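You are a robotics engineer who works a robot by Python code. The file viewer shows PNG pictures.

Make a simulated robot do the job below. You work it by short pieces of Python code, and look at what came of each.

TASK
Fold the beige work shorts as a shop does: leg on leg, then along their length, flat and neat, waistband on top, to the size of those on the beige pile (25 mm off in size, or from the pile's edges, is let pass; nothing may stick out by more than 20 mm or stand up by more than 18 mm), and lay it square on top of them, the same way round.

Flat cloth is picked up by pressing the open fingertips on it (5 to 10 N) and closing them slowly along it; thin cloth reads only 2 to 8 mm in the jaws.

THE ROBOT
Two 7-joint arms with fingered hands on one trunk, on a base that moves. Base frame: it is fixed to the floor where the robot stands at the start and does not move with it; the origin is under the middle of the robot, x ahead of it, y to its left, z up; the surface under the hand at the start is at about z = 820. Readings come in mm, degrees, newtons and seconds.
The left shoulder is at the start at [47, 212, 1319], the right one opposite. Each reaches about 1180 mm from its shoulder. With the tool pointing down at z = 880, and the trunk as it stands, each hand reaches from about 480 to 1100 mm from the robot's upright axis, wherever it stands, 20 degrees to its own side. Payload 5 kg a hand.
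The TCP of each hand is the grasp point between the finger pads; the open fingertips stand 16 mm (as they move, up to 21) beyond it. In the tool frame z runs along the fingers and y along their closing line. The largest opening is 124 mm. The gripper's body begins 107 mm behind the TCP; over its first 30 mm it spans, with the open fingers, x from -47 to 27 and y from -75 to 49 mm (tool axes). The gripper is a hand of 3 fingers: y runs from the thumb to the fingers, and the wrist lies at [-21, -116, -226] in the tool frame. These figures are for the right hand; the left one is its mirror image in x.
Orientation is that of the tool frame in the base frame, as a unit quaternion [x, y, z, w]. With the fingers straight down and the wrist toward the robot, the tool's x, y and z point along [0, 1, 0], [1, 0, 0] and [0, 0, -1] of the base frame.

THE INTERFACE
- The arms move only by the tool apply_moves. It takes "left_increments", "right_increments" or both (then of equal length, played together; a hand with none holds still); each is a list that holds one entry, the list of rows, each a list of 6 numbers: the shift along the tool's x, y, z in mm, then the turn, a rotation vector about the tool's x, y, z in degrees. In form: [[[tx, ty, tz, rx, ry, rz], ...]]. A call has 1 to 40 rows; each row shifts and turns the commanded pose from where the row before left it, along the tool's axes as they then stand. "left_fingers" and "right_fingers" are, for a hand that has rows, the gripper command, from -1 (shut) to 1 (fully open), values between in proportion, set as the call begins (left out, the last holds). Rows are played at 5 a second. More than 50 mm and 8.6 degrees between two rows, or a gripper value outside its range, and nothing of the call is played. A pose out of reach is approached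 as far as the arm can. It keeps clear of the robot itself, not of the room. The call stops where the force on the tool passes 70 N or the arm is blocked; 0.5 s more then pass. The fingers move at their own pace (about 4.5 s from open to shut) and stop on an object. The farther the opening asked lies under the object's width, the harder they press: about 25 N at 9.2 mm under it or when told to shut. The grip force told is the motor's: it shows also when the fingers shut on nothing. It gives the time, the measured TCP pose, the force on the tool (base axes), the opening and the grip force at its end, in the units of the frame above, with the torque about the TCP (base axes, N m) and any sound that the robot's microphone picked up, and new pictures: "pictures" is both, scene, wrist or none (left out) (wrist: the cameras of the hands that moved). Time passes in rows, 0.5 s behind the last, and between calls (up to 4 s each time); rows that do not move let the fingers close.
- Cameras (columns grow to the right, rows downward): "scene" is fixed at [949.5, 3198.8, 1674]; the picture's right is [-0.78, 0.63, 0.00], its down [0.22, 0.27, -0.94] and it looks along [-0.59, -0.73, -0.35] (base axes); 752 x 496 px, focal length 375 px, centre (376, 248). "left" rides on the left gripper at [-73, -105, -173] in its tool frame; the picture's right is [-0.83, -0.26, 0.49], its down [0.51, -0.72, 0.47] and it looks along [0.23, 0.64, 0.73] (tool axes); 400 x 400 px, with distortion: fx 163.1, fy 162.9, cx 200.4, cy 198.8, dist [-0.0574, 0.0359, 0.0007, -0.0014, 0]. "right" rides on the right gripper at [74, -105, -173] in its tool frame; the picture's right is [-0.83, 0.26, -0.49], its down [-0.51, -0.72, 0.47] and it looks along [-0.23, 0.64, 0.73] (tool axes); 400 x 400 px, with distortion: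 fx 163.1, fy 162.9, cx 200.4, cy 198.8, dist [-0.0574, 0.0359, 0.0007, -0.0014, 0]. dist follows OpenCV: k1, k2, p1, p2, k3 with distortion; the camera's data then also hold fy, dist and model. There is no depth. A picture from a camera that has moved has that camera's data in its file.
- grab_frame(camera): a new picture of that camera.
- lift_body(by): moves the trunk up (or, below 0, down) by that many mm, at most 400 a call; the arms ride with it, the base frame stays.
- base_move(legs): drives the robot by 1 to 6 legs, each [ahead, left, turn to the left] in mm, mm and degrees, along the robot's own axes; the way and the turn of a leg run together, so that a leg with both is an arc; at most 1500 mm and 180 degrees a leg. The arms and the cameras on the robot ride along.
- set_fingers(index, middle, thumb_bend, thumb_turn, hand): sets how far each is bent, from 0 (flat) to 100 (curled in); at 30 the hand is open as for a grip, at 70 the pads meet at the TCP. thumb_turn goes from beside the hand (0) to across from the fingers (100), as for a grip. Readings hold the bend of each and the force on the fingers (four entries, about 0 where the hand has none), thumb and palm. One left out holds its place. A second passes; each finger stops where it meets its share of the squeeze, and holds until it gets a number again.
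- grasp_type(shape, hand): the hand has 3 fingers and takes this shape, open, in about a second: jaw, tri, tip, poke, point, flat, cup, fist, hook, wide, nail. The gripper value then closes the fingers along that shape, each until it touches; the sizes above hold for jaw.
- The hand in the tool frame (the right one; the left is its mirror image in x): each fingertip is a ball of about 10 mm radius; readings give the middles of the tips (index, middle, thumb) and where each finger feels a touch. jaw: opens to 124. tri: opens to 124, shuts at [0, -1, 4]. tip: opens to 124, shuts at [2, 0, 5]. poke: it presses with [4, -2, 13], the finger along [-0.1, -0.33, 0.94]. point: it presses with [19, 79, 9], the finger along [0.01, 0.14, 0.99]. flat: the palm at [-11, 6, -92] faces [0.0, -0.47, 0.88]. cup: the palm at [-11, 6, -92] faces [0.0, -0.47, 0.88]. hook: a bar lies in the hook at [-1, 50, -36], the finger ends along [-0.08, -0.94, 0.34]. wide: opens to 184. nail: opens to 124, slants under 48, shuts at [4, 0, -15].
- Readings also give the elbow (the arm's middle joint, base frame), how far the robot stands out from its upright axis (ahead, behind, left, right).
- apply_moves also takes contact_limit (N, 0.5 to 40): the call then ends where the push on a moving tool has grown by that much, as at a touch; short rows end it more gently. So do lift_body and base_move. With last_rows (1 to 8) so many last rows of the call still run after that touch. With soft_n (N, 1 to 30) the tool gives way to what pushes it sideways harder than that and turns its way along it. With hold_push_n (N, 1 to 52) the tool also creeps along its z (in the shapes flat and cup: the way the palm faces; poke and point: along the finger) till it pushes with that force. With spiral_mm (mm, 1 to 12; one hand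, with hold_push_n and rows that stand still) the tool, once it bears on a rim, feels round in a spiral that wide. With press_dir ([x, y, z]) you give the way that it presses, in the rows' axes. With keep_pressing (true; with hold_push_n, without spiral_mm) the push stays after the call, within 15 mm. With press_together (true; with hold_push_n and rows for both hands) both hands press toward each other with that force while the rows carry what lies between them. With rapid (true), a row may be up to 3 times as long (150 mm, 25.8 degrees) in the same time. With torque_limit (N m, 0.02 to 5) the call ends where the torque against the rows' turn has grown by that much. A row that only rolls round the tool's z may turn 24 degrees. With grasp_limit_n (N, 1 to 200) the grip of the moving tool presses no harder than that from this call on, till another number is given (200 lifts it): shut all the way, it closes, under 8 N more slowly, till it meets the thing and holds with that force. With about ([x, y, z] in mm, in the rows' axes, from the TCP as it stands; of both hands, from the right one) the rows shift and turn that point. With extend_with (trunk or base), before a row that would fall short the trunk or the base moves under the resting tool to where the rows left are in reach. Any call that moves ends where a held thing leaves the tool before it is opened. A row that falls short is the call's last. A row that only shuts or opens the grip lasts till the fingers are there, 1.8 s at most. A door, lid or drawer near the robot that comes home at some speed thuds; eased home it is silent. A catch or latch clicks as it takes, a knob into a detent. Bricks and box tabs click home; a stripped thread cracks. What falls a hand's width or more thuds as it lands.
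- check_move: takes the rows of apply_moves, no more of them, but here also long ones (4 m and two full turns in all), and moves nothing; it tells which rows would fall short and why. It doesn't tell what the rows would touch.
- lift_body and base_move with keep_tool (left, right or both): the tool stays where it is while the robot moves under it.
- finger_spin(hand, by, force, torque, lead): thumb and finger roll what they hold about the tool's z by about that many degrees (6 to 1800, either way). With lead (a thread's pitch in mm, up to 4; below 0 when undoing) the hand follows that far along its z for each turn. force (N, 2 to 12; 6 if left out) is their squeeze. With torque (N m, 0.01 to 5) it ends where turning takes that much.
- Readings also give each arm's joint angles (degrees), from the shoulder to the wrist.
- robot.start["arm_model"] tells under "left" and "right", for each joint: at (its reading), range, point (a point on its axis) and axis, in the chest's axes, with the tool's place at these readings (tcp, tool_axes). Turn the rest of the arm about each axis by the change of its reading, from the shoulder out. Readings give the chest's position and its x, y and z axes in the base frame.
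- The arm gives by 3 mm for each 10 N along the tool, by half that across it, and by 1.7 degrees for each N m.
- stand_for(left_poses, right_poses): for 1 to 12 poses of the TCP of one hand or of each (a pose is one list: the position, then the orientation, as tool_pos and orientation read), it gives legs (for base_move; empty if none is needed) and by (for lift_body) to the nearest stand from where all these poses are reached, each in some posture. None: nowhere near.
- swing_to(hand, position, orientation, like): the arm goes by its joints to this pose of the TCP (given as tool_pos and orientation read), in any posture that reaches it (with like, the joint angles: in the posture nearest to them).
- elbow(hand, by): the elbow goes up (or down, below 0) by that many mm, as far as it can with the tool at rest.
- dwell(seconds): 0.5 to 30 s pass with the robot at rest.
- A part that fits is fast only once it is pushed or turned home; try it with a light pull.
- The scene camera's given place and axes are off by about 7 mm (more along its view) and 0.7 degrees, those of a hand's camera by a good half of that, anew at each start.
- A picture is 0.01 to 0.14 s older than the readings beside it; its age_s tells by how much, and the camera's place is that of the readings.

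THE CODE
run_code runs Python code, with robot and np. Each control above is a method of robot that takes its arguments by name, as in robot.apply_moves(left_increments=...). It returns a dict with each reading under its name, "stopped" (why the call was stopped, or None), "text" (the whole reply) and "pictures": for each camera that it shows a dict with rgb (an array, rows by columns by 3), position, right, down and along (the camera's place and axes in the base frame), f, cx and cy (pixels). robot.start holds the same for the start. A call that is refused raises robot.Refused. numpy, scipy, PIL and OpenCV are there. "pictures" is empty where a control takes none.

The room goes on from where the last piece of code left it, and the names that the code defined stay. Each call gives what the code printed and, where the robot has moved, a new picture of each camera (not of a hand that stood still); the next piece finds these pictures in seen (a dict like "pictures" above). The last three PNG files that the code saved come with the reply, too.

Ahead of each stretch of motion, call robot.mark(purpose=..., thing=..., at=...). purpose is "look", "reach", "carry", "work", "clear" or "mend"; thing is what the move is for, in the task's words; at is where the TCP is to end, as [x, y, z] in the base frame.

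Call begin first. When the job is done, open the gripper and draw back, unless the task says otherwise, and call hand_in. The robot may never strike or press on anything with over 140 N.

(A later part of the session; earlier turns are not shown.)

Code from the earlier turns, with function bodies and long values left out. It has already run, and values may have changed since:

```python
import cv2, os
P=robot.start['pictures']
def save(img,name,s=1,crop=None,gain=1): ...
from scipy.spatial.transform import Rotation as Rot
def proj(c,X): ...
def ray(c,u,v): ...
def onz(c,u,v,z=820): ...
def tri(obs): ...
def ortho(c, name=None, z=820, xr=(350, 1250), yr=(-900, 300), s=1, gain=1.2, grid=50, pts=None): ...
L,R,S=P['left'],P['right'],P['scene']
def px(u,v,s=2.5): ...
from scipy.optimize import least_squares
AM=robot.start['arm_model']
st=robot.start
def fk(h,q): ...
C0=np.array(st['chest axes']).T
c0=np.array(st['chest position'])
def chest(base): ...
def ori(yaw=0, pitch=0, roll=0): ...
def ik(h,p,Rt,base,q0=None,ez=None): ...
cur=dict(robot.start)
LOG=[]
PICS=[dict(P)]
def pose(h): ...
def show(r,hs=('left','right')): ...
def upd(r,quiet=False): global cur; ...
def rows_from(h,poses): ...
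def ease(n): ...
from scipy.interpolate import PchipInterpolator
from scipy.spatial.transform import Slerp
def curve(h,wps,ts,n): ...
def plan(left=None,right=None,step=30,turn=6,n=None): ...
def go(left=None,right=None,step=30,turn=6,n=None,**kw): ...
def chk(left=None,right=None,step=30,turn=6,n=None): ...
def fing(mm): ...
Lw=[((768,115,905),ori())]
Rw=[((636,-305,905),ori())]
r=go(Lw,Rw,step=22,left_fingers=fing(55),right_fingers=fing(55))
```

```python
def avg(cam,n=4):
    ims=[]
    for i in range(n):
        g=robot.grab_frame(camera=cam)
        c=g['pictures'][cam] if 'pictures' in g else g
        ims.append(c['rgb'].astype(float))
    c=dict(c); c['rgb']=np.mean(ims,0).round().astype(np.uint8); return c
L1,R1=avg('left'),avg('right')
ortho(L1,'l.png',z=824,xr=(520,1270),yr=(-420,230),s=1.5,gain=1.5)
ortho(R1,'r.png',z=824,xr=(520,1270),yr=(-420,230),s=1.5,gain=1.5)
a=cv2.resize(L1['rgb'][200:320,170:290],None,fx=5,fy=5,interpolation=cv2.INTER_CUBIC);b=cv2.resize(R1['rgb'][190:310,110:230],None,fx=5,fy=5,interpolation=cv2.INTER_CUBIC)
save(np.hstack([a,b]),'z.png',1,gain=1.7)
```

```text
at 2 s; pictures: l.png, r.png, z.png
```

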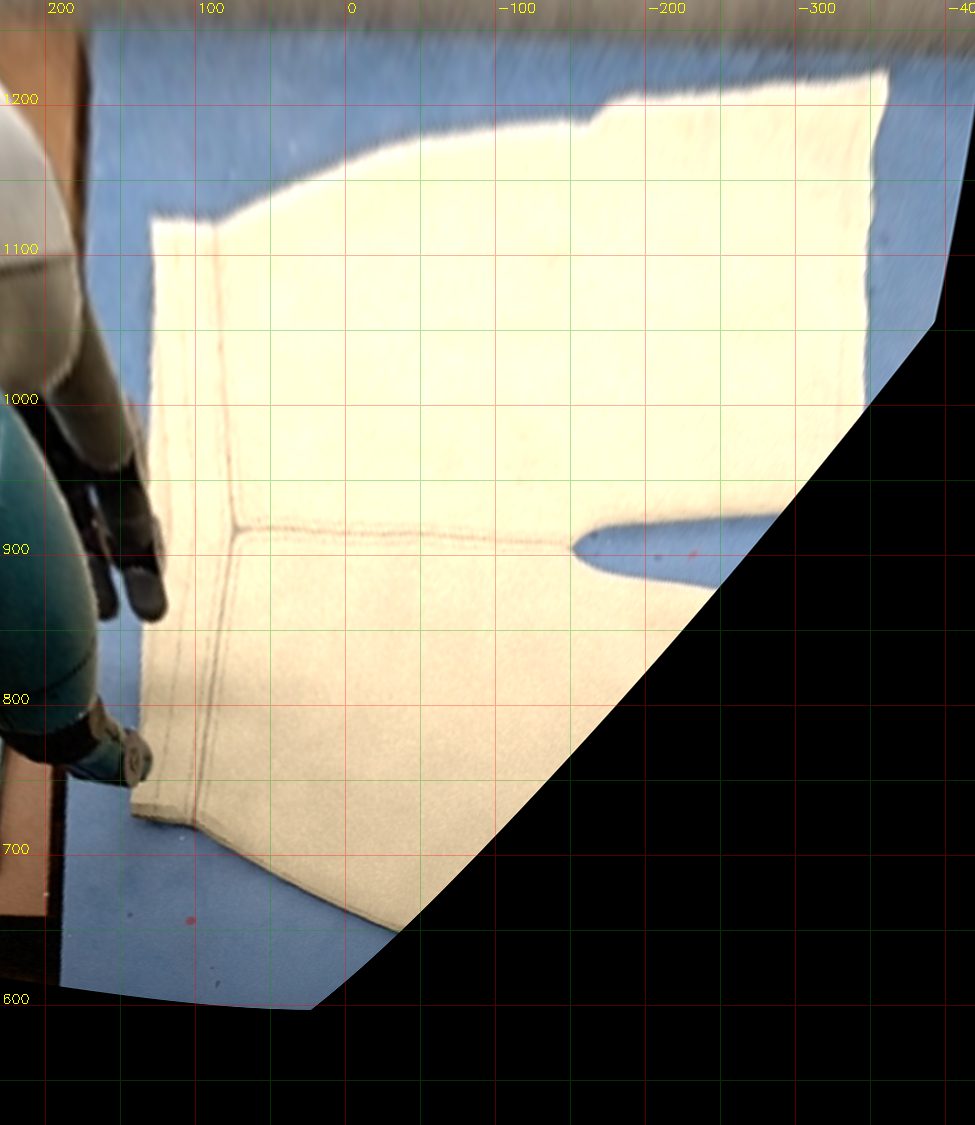

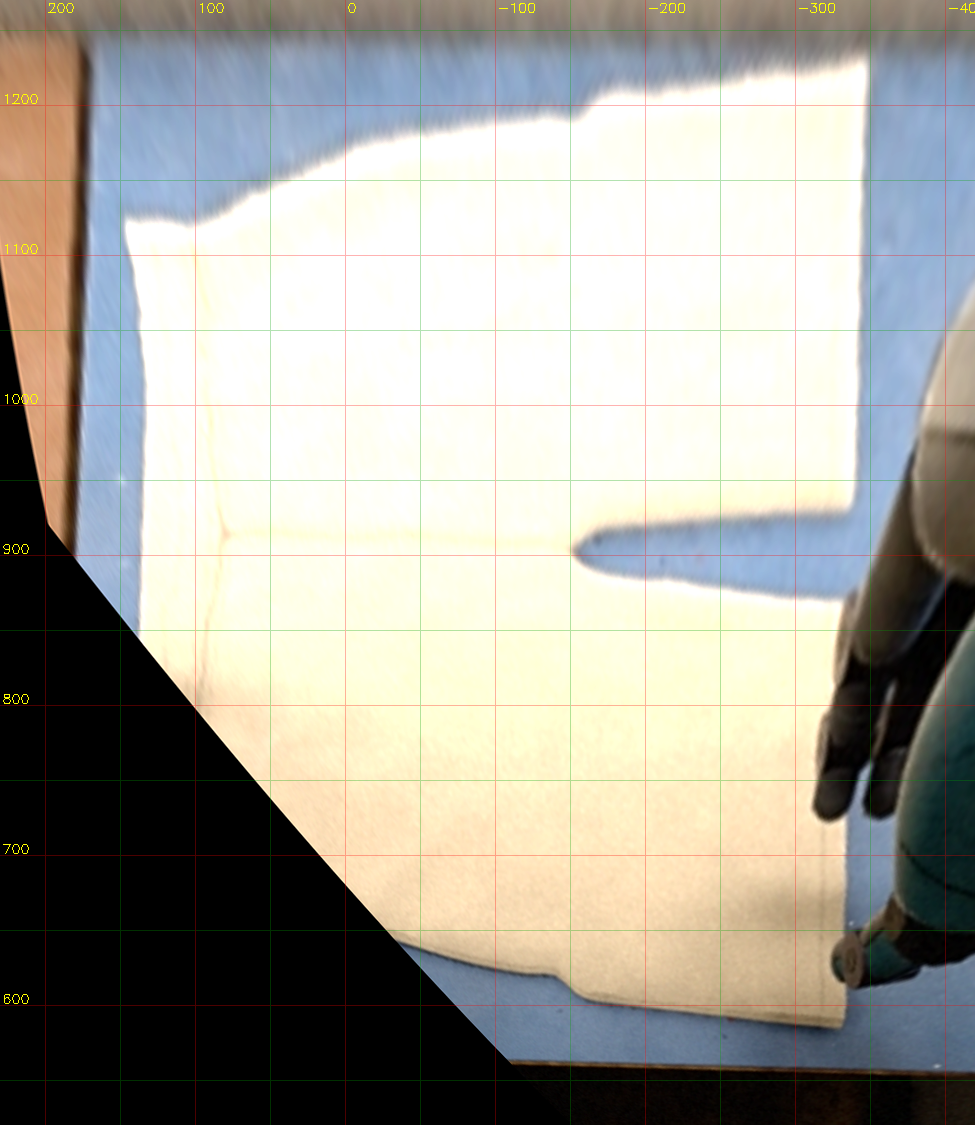

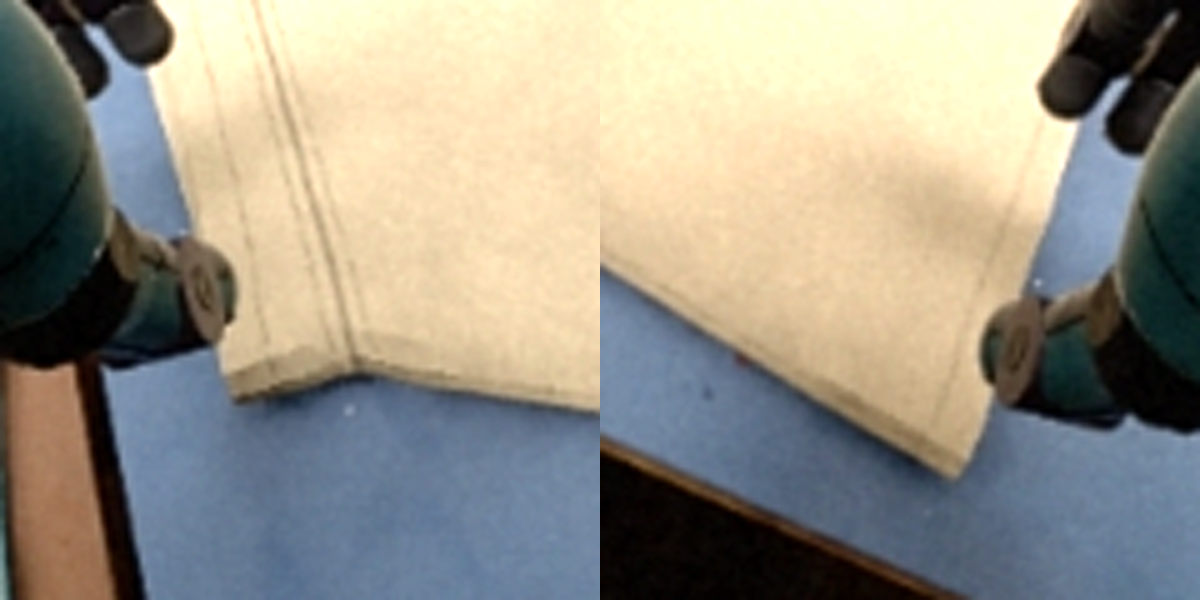

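```python
robot.mark(purpose='reach',thing='beige work shorts: waist corner and hem corner of the near leg',at=[639,-303,838])
go([((773,112,848),ori())],[((639,-303,848),ori())],step=14)
def still(n,hs=('left','right')): return {h+'_increments':[[[0.]*6]*n] for h in hs}
r=upd(robot.apply_moves(**still(8),hold_push_n=7))
print(r['text'])
```

```text
t 3.8 stopped None base [-1.2, 1.5, 0.1] out [860.0, 260.0, 500.0, 580.0]
  left [773.4, 111.8, 848.0] F [-0.2, 0.2, 0.3] open 55.7 grip 0.0 ff [0.0, 0.0, 0.1, 0.0, 0.0, 0.1] elb [318.0, 399.0, 970.2] q [53.2, 25.8, -40.1, 97.3, 17.9, -78.5, 39.9]
  right [638.6, -303.5, 847.6] F [0.1, -0.2, -0.1] open 54.7 grip 0.0 ff [0.1, 0.0, 0.0, 0.1, 0.0, 0.0] elb [135.9, -490.0, 938.0] q [26.8, 36.4, -11.9, 116.3, 24.6, -78.0, 25.1]
t 5.8 stopped None base [-1.2, 1.5, 0.1] out [860.0, 260.0, 490.0, 580.0]
  left [772.5, 112.0, 835.9] F [0.4, -0.4, 9.2] open 54.7 grip 0.0 ff [0.1, 0.0, 0.0, 0.0, 0.1, 0.0] elb [313.9, 396.0, 965.1] q [52.4, 25.4, -40.2, 96.3, 17.0, -77.4, 40.3]
  right [638.7, -303.1, 835.8] F [0.6, 0.8, 9.2] open 53.8 grip 0.0 ff [0.0, 0.1, 0.0, 0.0, 0.1, 0.1] elb [130.1, -487.1, 935.1] q [26.0, 36.1, -12.2, 115.4, 23.6, -76.2, 24.9]
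time: 5.8
left_tool_pos: [772.5, 112.0, 835.9]
left_orientation: [0.705, 0.71, 0.001, 0.001]
left_force: [0.4, -0.4, 9.2]
left_mean force: [0.2, 0.12, 3.87]
left_moment: [-0.02, 0.16, -0.03]
left_opening: 54.7
left_grip_force: 0.0
left_shape: jaw
left_bend: [52.0, 52.0, 54.0, 100.0]
left_finger forces: [0.1, 0.0, 0.0, 0.0, 0.1, 0.0]
left_fingertips: [[-8.2, 36.9, 5.0], [15.2, 37.4, 5.1], [0.4, -37.9, 4.3]]
left_joint angles: [52.4, 25.4, -40.2, 96.3, 17.0, -77.4, 40.3]
left_elbow: [313.9, 396.0, 965.1]
right_tool_pos: [638.7, -303.1, 835.8]
right_orientation: [0.708, 0.706, 0.002, 0.003]
right_force: [0.6, 0.8, 9.2]
right_mean force: [0.19, 0.1, 3.54]
right_moment: [-0.04, -0.07, 0.02]
right_opening: 53.8
right_grip_force: 0.0
right_shape: jaw
right_bend: [52.0, 53.0, 54.0, 100.0]
right_finger forces: [0.0, 0.1, 0.0, 0.0, 0.1, 0.1]
right_fingertips: [[8.2, 36.2, 5.5], [-14.3, 36.0, 5.8], [-0.4, -38.2, 4.2]]
right_joint angles: [26.0, 36.1, -12.2, 115.4, 23.6, -76.2, 24.9]
right_elbow: [130.1, -487.1, 935.1]
left joints allow a turn about the tool's z of: [210.0, -110.0]
right joints allow a turn about the tool's z of: [130.0, -220.0]
trunk travel left (down, up): [-505.0, 59.0]
robot x, y, heading: [-1.2, 1.5, 0.1]
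stands out: [860.0, 260.0, 490.0, 580.0]
chest position: [26.5, 0.2, 1324.9]
chest axes: [[0.947, 0.0, -0.3213], [0.0, 1.0, -0.0001], [0.3213, 0.0001, 0.947]]
at 6 s; pictures: scene, right, left
```

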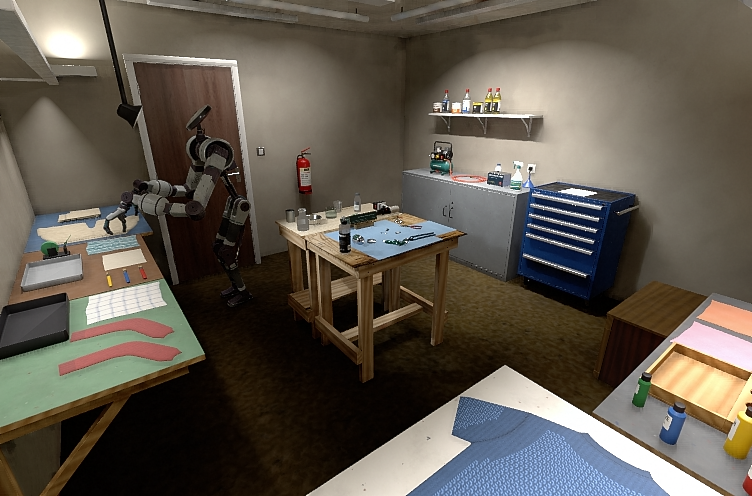

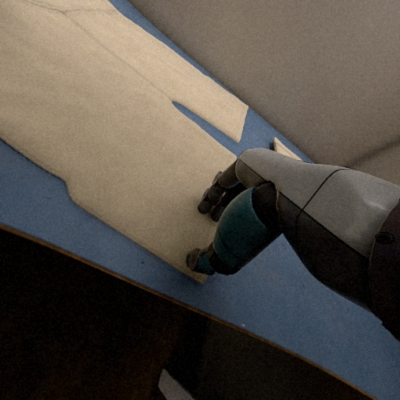

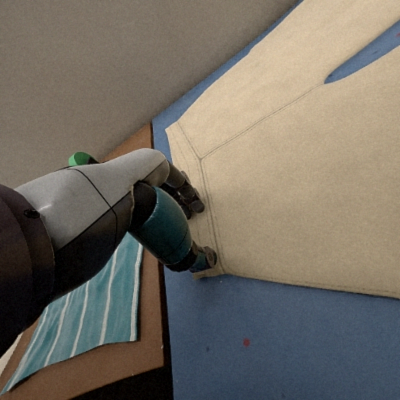

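```python
robot.mark(purpose='work',thing='pinch the near leg of the shorts',at=[639,-303,836])
r=upd(robot.apply_moves(**still(13),hold_push_n=7,left_fingers=-1,right_fingers=-1))
print(r['left_fingertips'],r['right_fingertips'])
def zoom(name='z.png',gain=1.7,n=3):
    l,rr=avg('left',n),avg('right',n)
    a=cv2.resize(l['rgb'][160:320,140:300],None,fx=4,fy=4,interpolation=cv2.INTER_CUBIC);b=cv2.resize(rr['rgb'][160:320,100:260],None,fx=4,fy=4,interpolation=cv2.INTER_CUBIC)
    save(np.hstack([a,b]),name,1,gain=gain); return l,rr
zoom();
```

```text
t 11.3 stopped None base [-1.2, 1.5, 0.1] out [830.0, 260.0, 490.0, 580.0]
  left [772.8, 110.6, 835.6] F [-0.2, -3.9, 8.3] open 0.0 grip 24.6 ff [0.0, 0.1, 0.0, 0.0, 0.1, 0.0] elb [313.0, 395.0, 964.0] q [52.3, 25.3, -40.1, 96.5, 16.7, -77.2, 40.4]
  right [639.0, -301.4, 836.2] F [2.4, 5.2, 6.9] open 0.0 grip 25.1 ff [0.0, 0.0, 0.1, 0.0, 0.1, 0.1] elb [130.0, -487.0, 933.9] q [26.0, 36.0, -12.2, 115.5, 23.8, -76.1, 24.9]
[[-5.4, 4.8, 5.6], [15.1, 1.4, 3.6], [1.1, -15.5, 2.5]] [[8.8, 6.3, 5.2], [-15.2, 7.4, 4.2], [-3.4, -10.8, 2.6]]
at 11 s; pictures: scene, right, left, z.png
```

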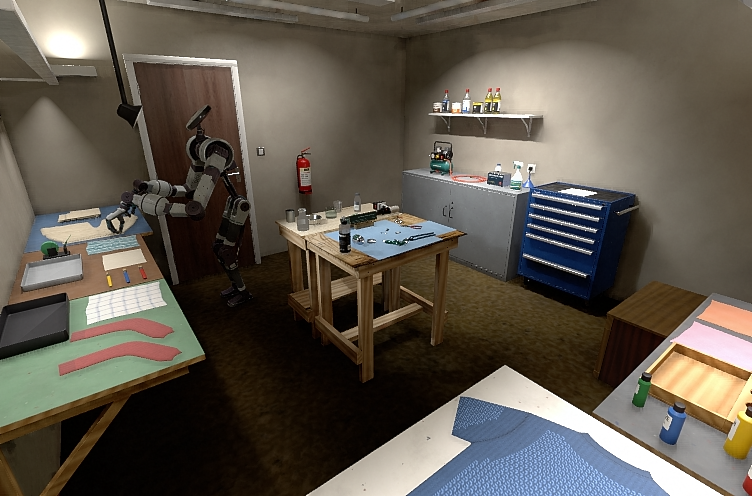

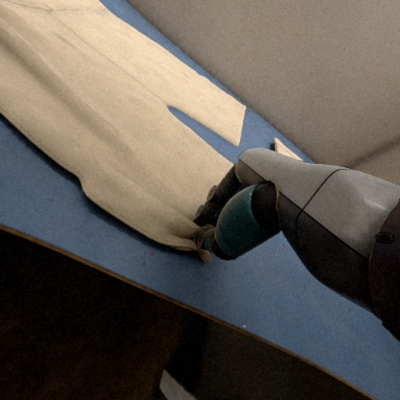

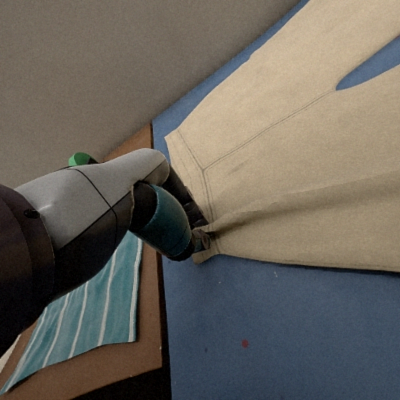

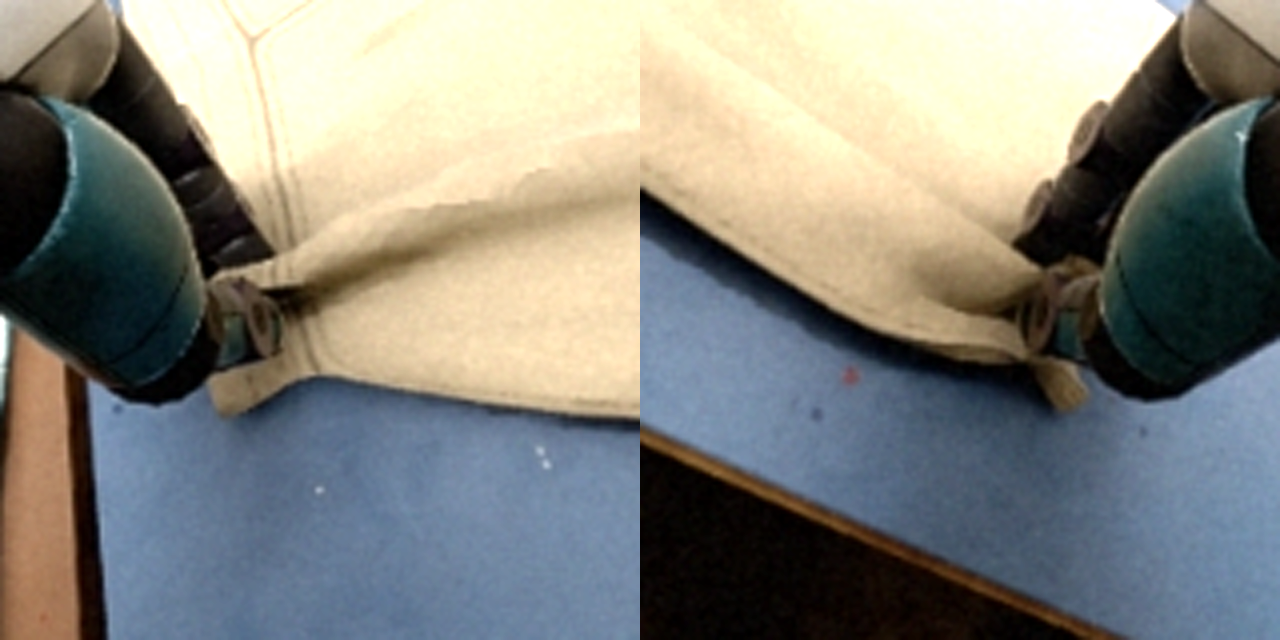

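```python
robot.mark(purpose='work',thing='fold the shorts leg on leg: lift the near leg and draw it clear of the wall',at=[556,-297,935])
Lw=[((765,107,858),ori()),((668,107,888),ori())]; Rw=[((632,-297,865),ori()),((556,-297,935),ori())]
go(Lw,Rw,step=13)
l,rr=zoom(gain=1.4)
ortho(l,'l.png',z=824,xr=(520,1270),yr=(-520,230),s=1.3,gain=1.2)
ortho(rr,'r.png',z=824,xr=(520,1270),yr=(-520,230),s=1.3,gain=1.2);
```

```text
t 14.0 stopped None base [-1.2, 1.5, 0.1] out [730.0, 260.0, 530.0, 610.0]
  left [668.3, 108.9, 884.0] F [0.1, -0.7, -0.4] open 0.0 grip 25.0 ff [0.0, 0.0, 0.0, 0.0, 0.0, 0.0] elb [269.1, 433.0, 957.0] q [46.5, 30.3, -39.0, 115.3, 16.5, -88.2, 44.8]
  right [556.9, -298.3, 932.1] F [0.5, 0.8, -0.8] open 0.0 grip 25.5 ff [0.1, 0.0, 0.1, 0.1, 0.0, 0.0] elb [102.3, -521.2, 957.1] q [21.8, 40.7, -5.7, 132.2, 28.6, -88.6, 29.6]
at 14 s; pictures: scene, right, left, z.png, l.png, r.png
```

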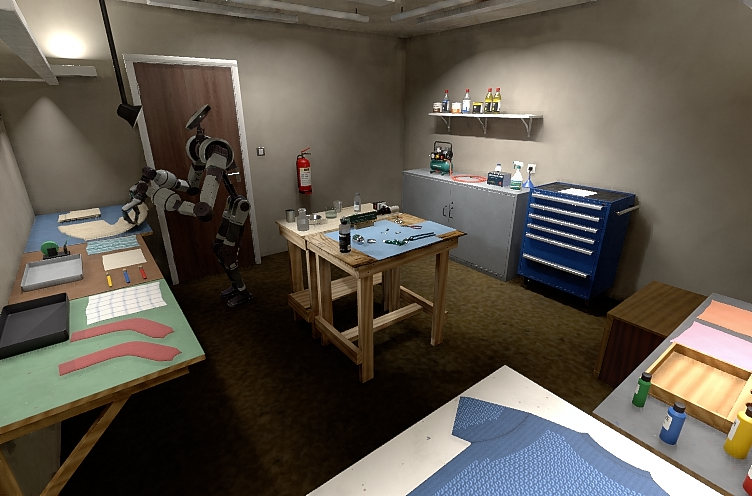

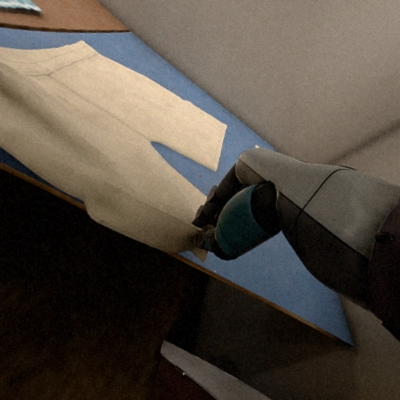

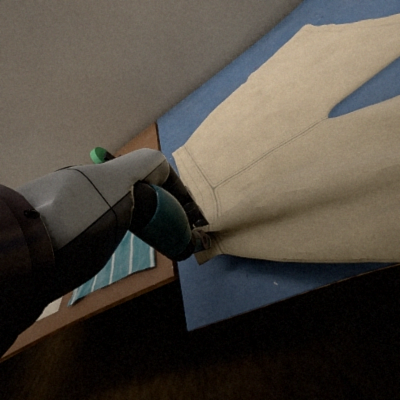

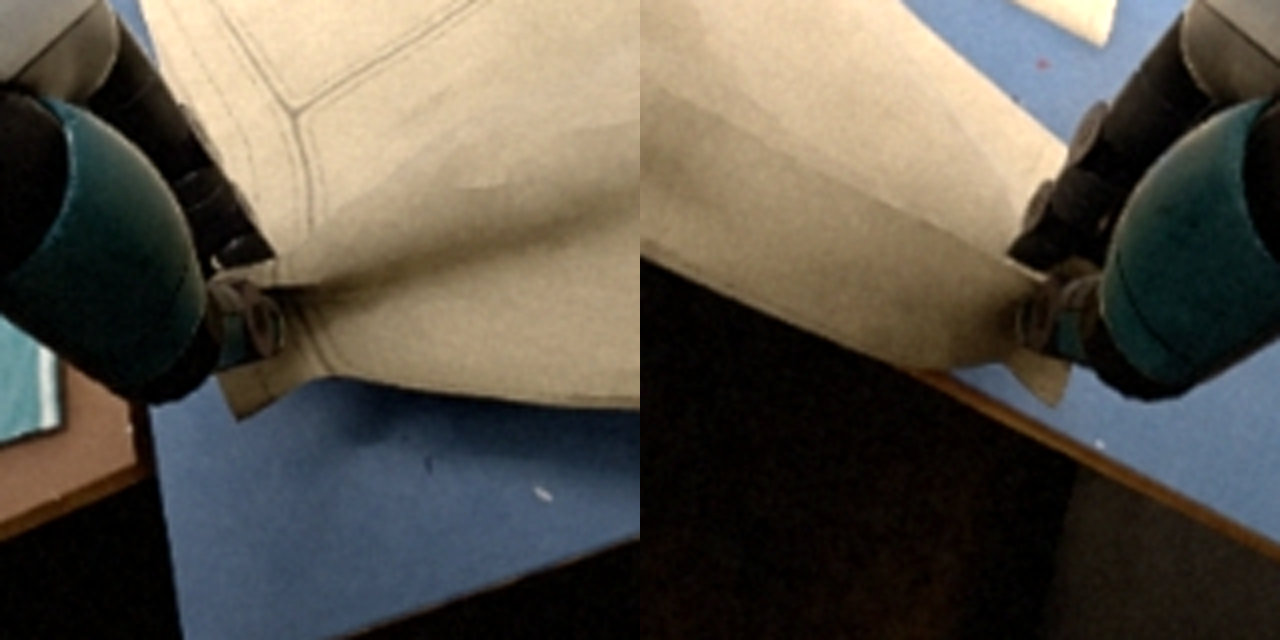

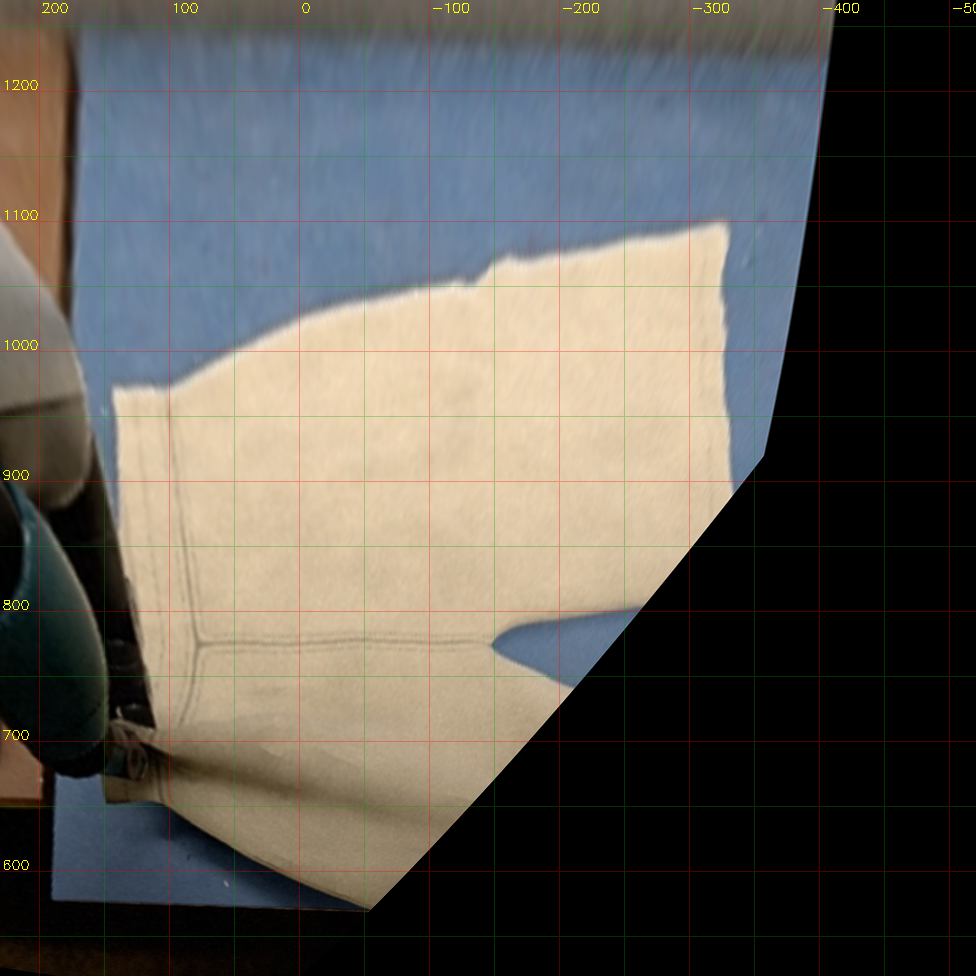

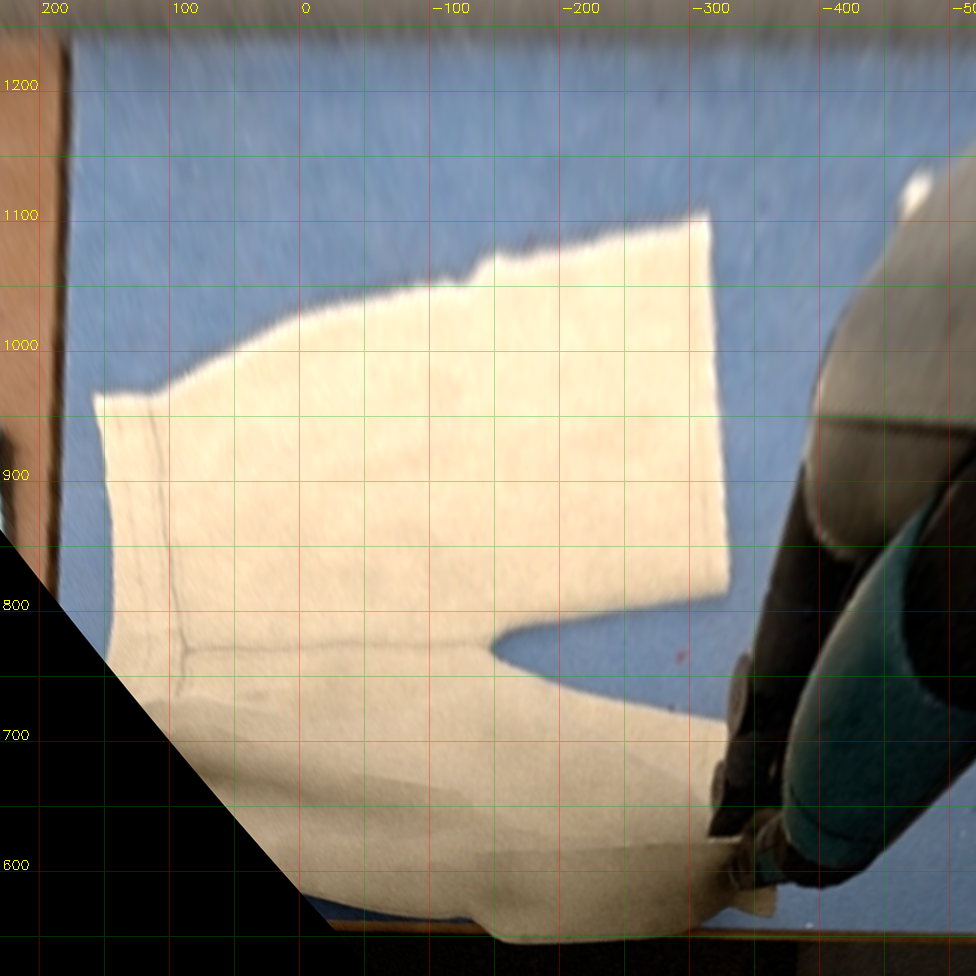

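```python
robot.mark(purpose='work',thing='fold the shorts leg on leg',at=[1022,-292,868])
go([((700,109,920),ori())],[((640,-298,1020),ori())],step=20)
r=upd(robot.base_move(legs=[[150,0,0]]))
l,rr=zoom(gain=1.4)
ortho(l,'l.png',z=824,xr=(520,1270),yr=(-720,230),s=1.1,gain=1.2)
ortho(rr,'r.png',z=824,xr=(520,1270),yr=(-720,230),s=1.1,gain=1.2);
```

```text
t 16.3 stopped None base [-1.2, 1.5, 0.1] out [760.0, 260.0, 510.0, 600.0]
  left [700.4, 108.5, 919.1] F [-0.2, -0.8, -0.4] open 0.0 grip 24.7 ff [0.0, 0.0, 0.0, 0.1, 0.1, 0.0] elb [301.0, 421.1, 970.0] q [51.1, 28.5, -37.8, 112.5, 19.1, -90.5, 42.7]
  right [639.6, -297.9, 1018.5] F [0.0, 1.0, -1.4] open 0.0 grip 25.2 ff [0.0, 0.1, 0.1, 0.0, 0.0, 0.0] elb [219.9, -508.1, 983.9] q [40.7, 38.9, -9.6, 124.0, 34.6, -97.2, 27.5]
t 18.6 stopped None base [149.7, -2.3, -0.1] out [760.0, 260.0, 520.0, 600.0]
  left [849.6, 108.7, 920.0] F [-0.3, -0.8, -0.3] open 0.0 grip 25.5 ff [0.1, 0.1, 0.0, 0.1, 0.0, 0.1] elb [451.0, 420.8, 970.9] q [51.0, 28.6, -37.8, 112.5, 19.0, -90.5, 42.7]
  right [789.1, -298.1, 1020.3] F [-0.1, 0.7, -0.5] open 0.0 grip 25.4 ff [0.0, 0.0, 0.0, 0.1, 0.0, 0.1] elb [370.0, -508.0, 984.0] q [40.7, 38.9, -9.6, 124.0, 34.6, -97.2, 27.6]
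at 19 s; pictures: scene, right, left, z.png, l.png, r.png
```

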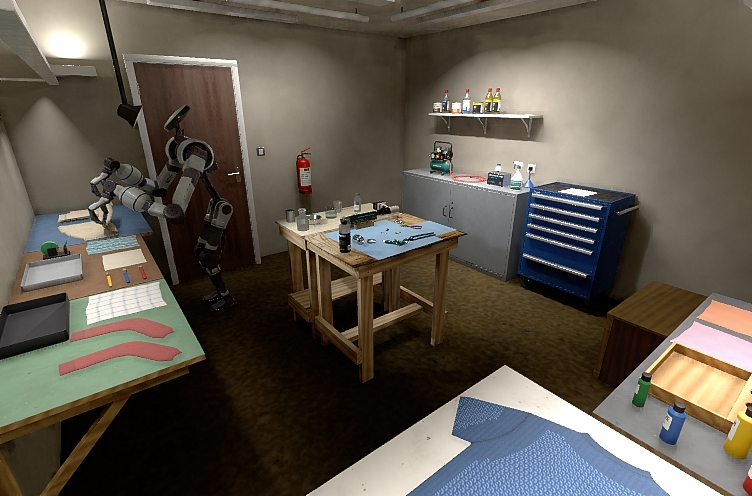

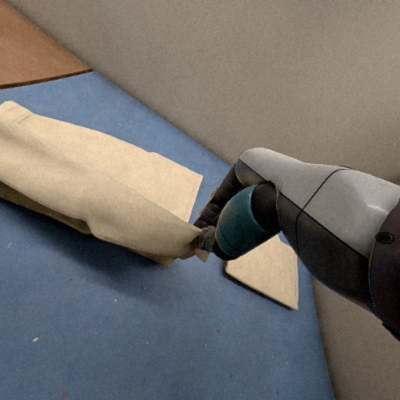

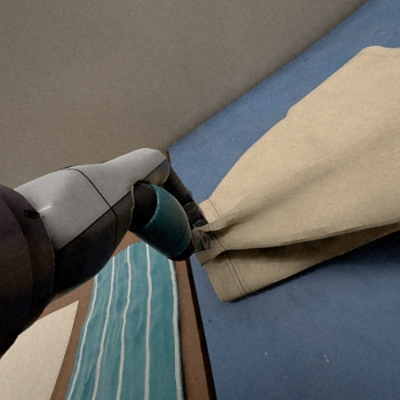

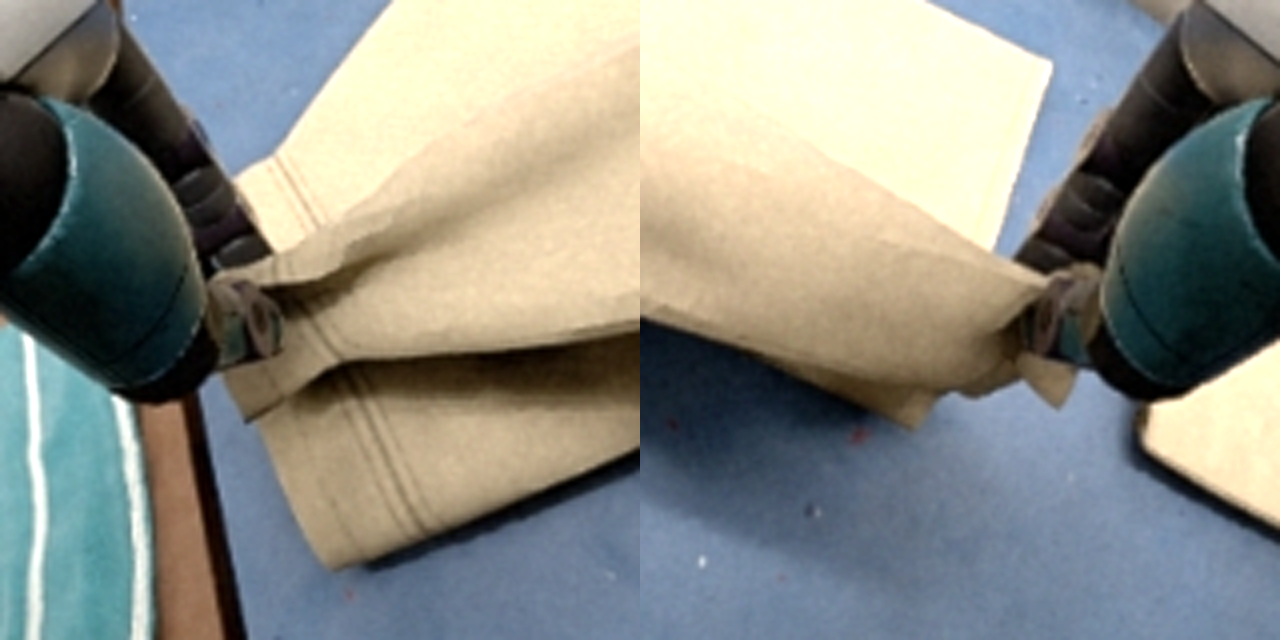

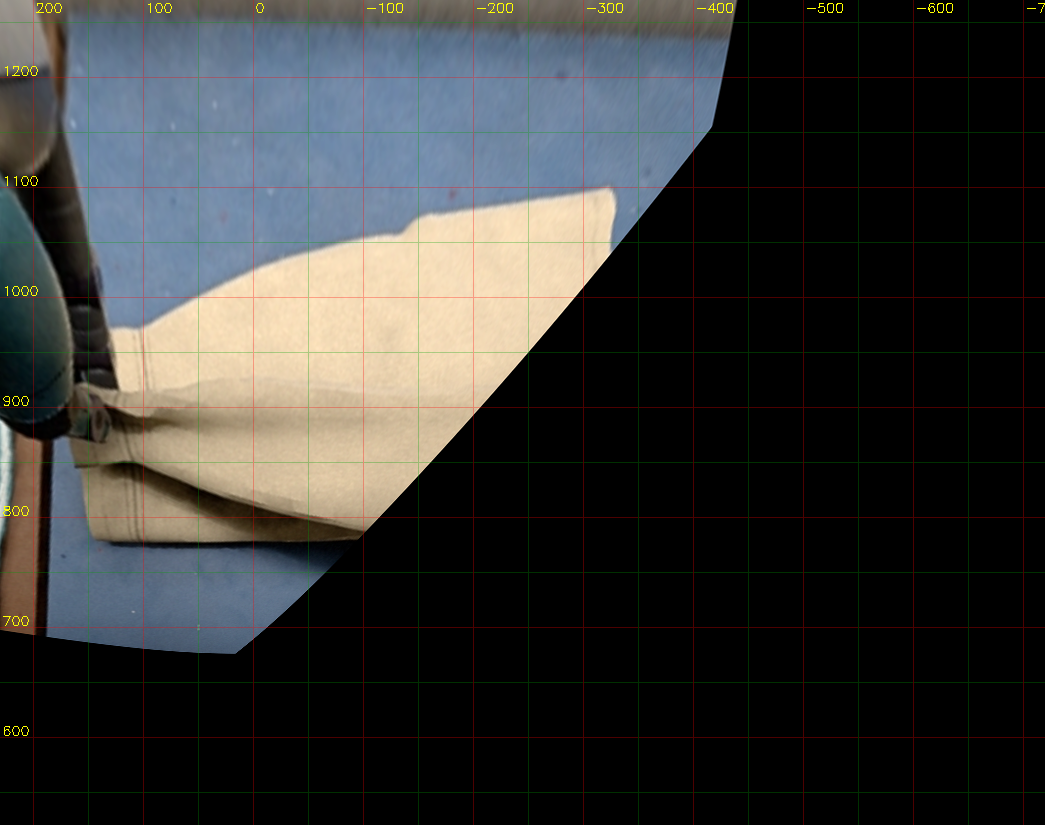

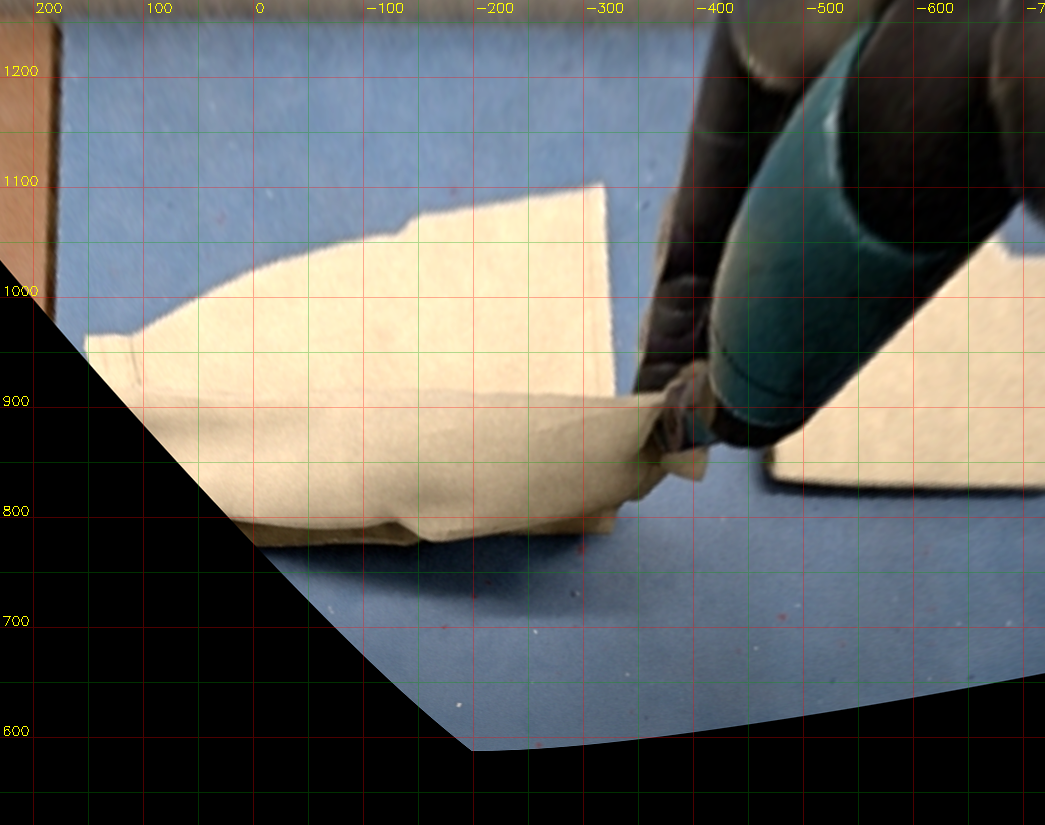

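```python
L3,R3=l,rr
ortho(R3,'p.png',z=845,xr=(750,1200),yr=(-880,-400),s=2,gain=1.1)
Lw=[((872,113,903),ori(0,-5)),((888,114,882),ori(0,-10)),((896,113,860),ori(0,-15))]
Rw=[((900,-298,990),ori(0,-5)),((982,-295,922),ori(0,-10)),((1021,-291,862),ori(0,-15))]
chk(Lw,Rw)
go(Lw,Rw,step=18)
l,rr=zoom(gain=1.3)
L4,R4=l,rr
ortho(rr,'r.png',z=826,xr=(650,1270),yr=(-820,230),s=1.1,gain=1.2);
```

```text
every row is in reach
left fingertips at the last pose, as now bent (base frame): [[901.0, 108.0, 853.0], [899.0, 128.0, 856.0], [880.0, 114.0, 861.0]]
right fingertips at the last pose, as now bent (base frame): [[1026.0, -285.0, 855.0], [1027.0, -307.0, 855.0], [1010.0, -296.0, 862.0]]
t 23.3 stopped None base [149.8, -2.3, -0.1] out [950.0, 260.0, 470.0, 470.0]
  left [896.6, 111.8, 859.9] F [0.4, -0.4, 0.2] open 0.0 grip 25.0 ff [0.0, 0.0, 0.1, 0.1, 0.0, 0.0] elb [494.9, 378.0, 983.2] q [56.7, 23.0, -37.6, 93.3, 27.8, -92.2, 35.9]
  right [1022.0, -290.6, 861.5] F [-0.2, -0.3, -0.1] open 0.0 grip 24.8 ff [0.0, 0.0, 0.0, 0.0, 0.0, 0.0] elb [539.0, -384.0, 1029.9] q [64.3, 22.9, -24.7, 67.2, 29.8, -82.6, 11.7]
at 23 s; pictures: scene, right, left, p.png, z.png, r.png
```

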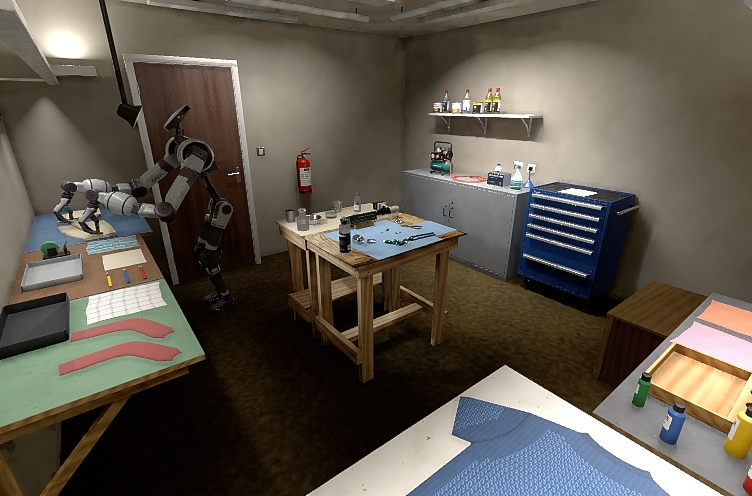

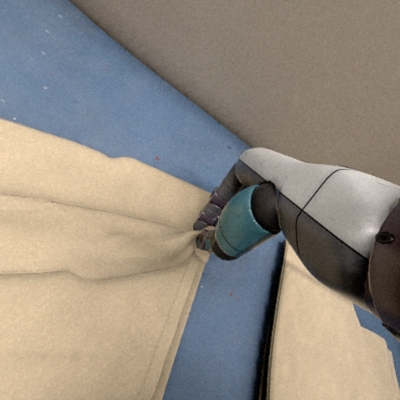

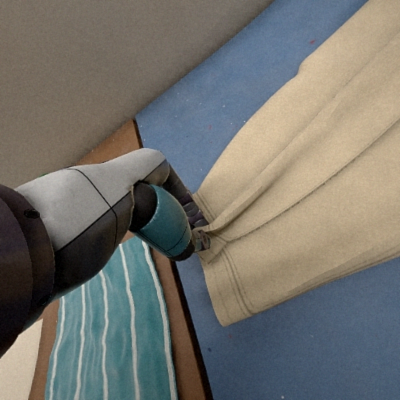

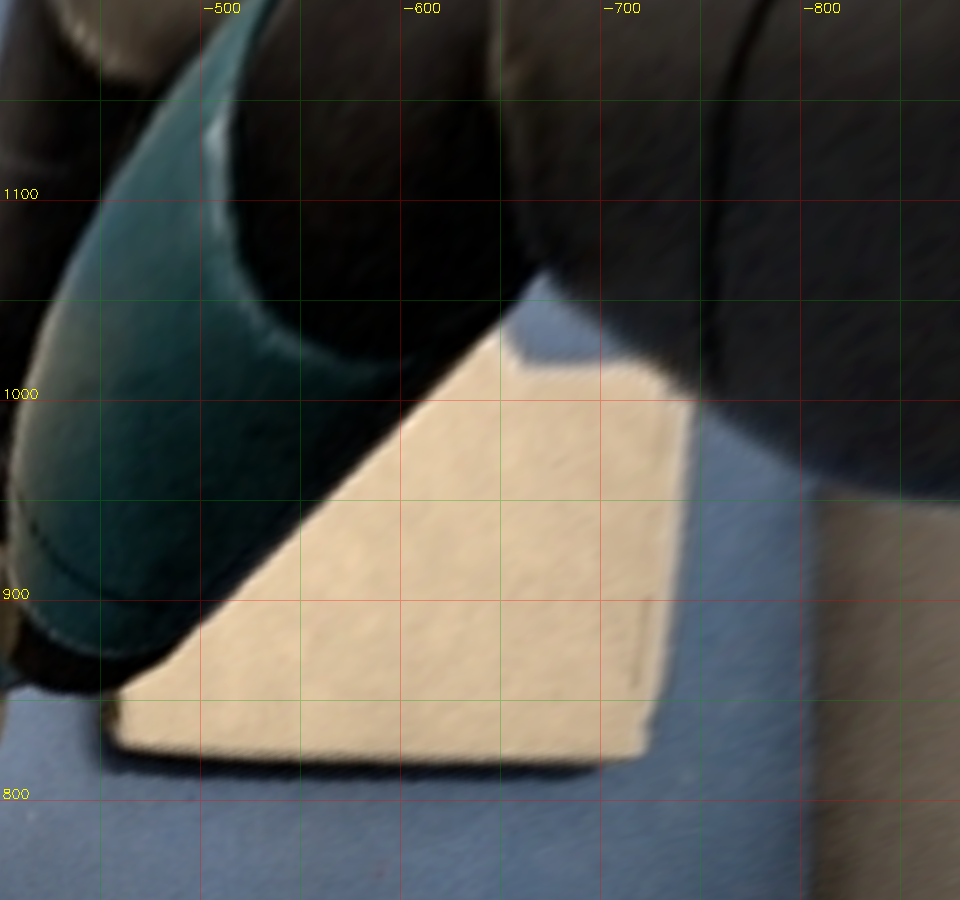

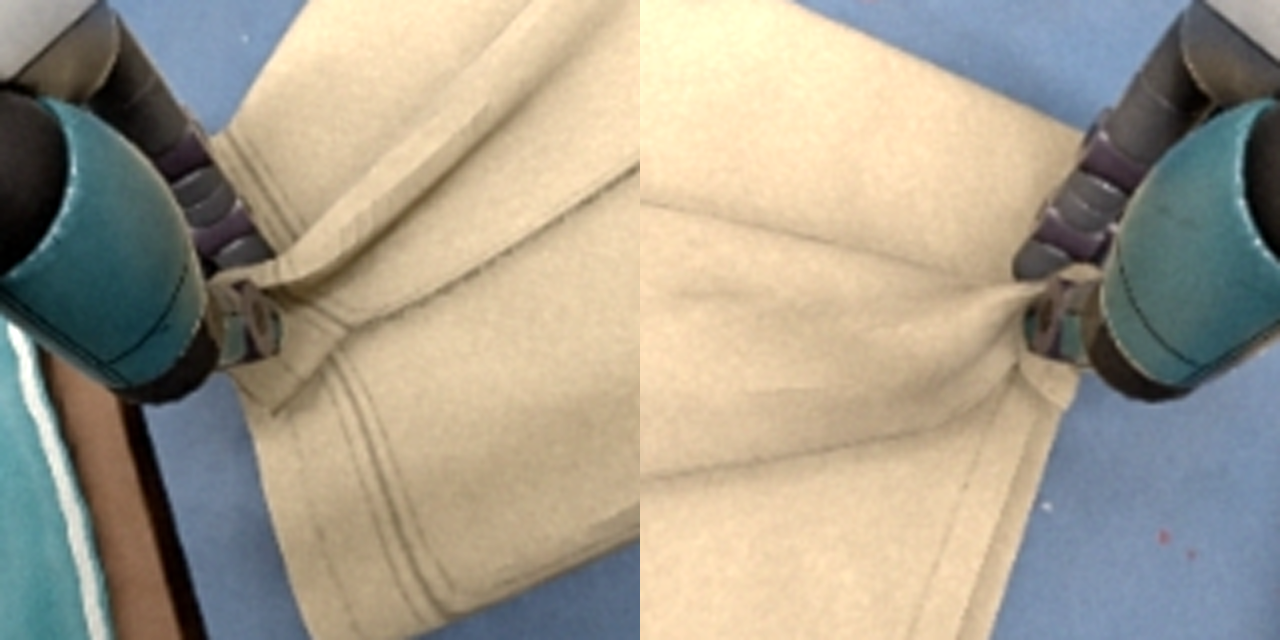

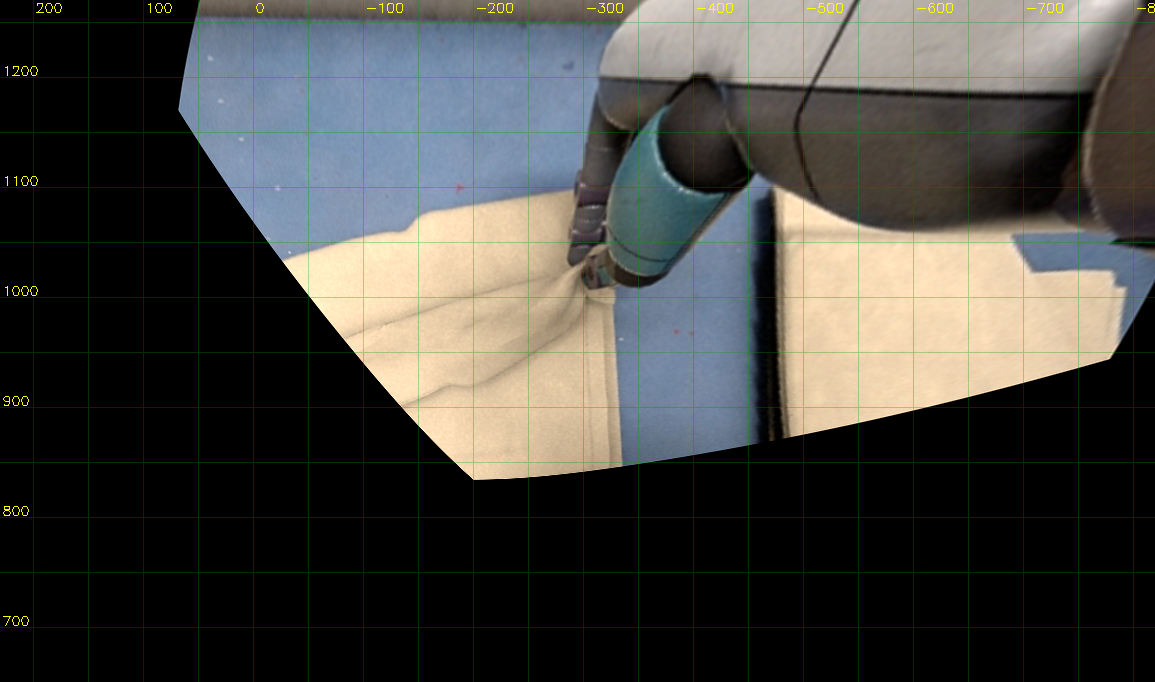

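```python
ortho(L4,'l.png',z=828,xr=(700,1150),yr=(-350,220),s=2,gain=1.2)
save(L4['rgb'],'l2.png',2.5,gain=1.2)
save(R4['rgb'],'r2.png',2.5,gain=1.2)
```

```text
at 23 s; pictures: l.png, l2.png, r2.png
```

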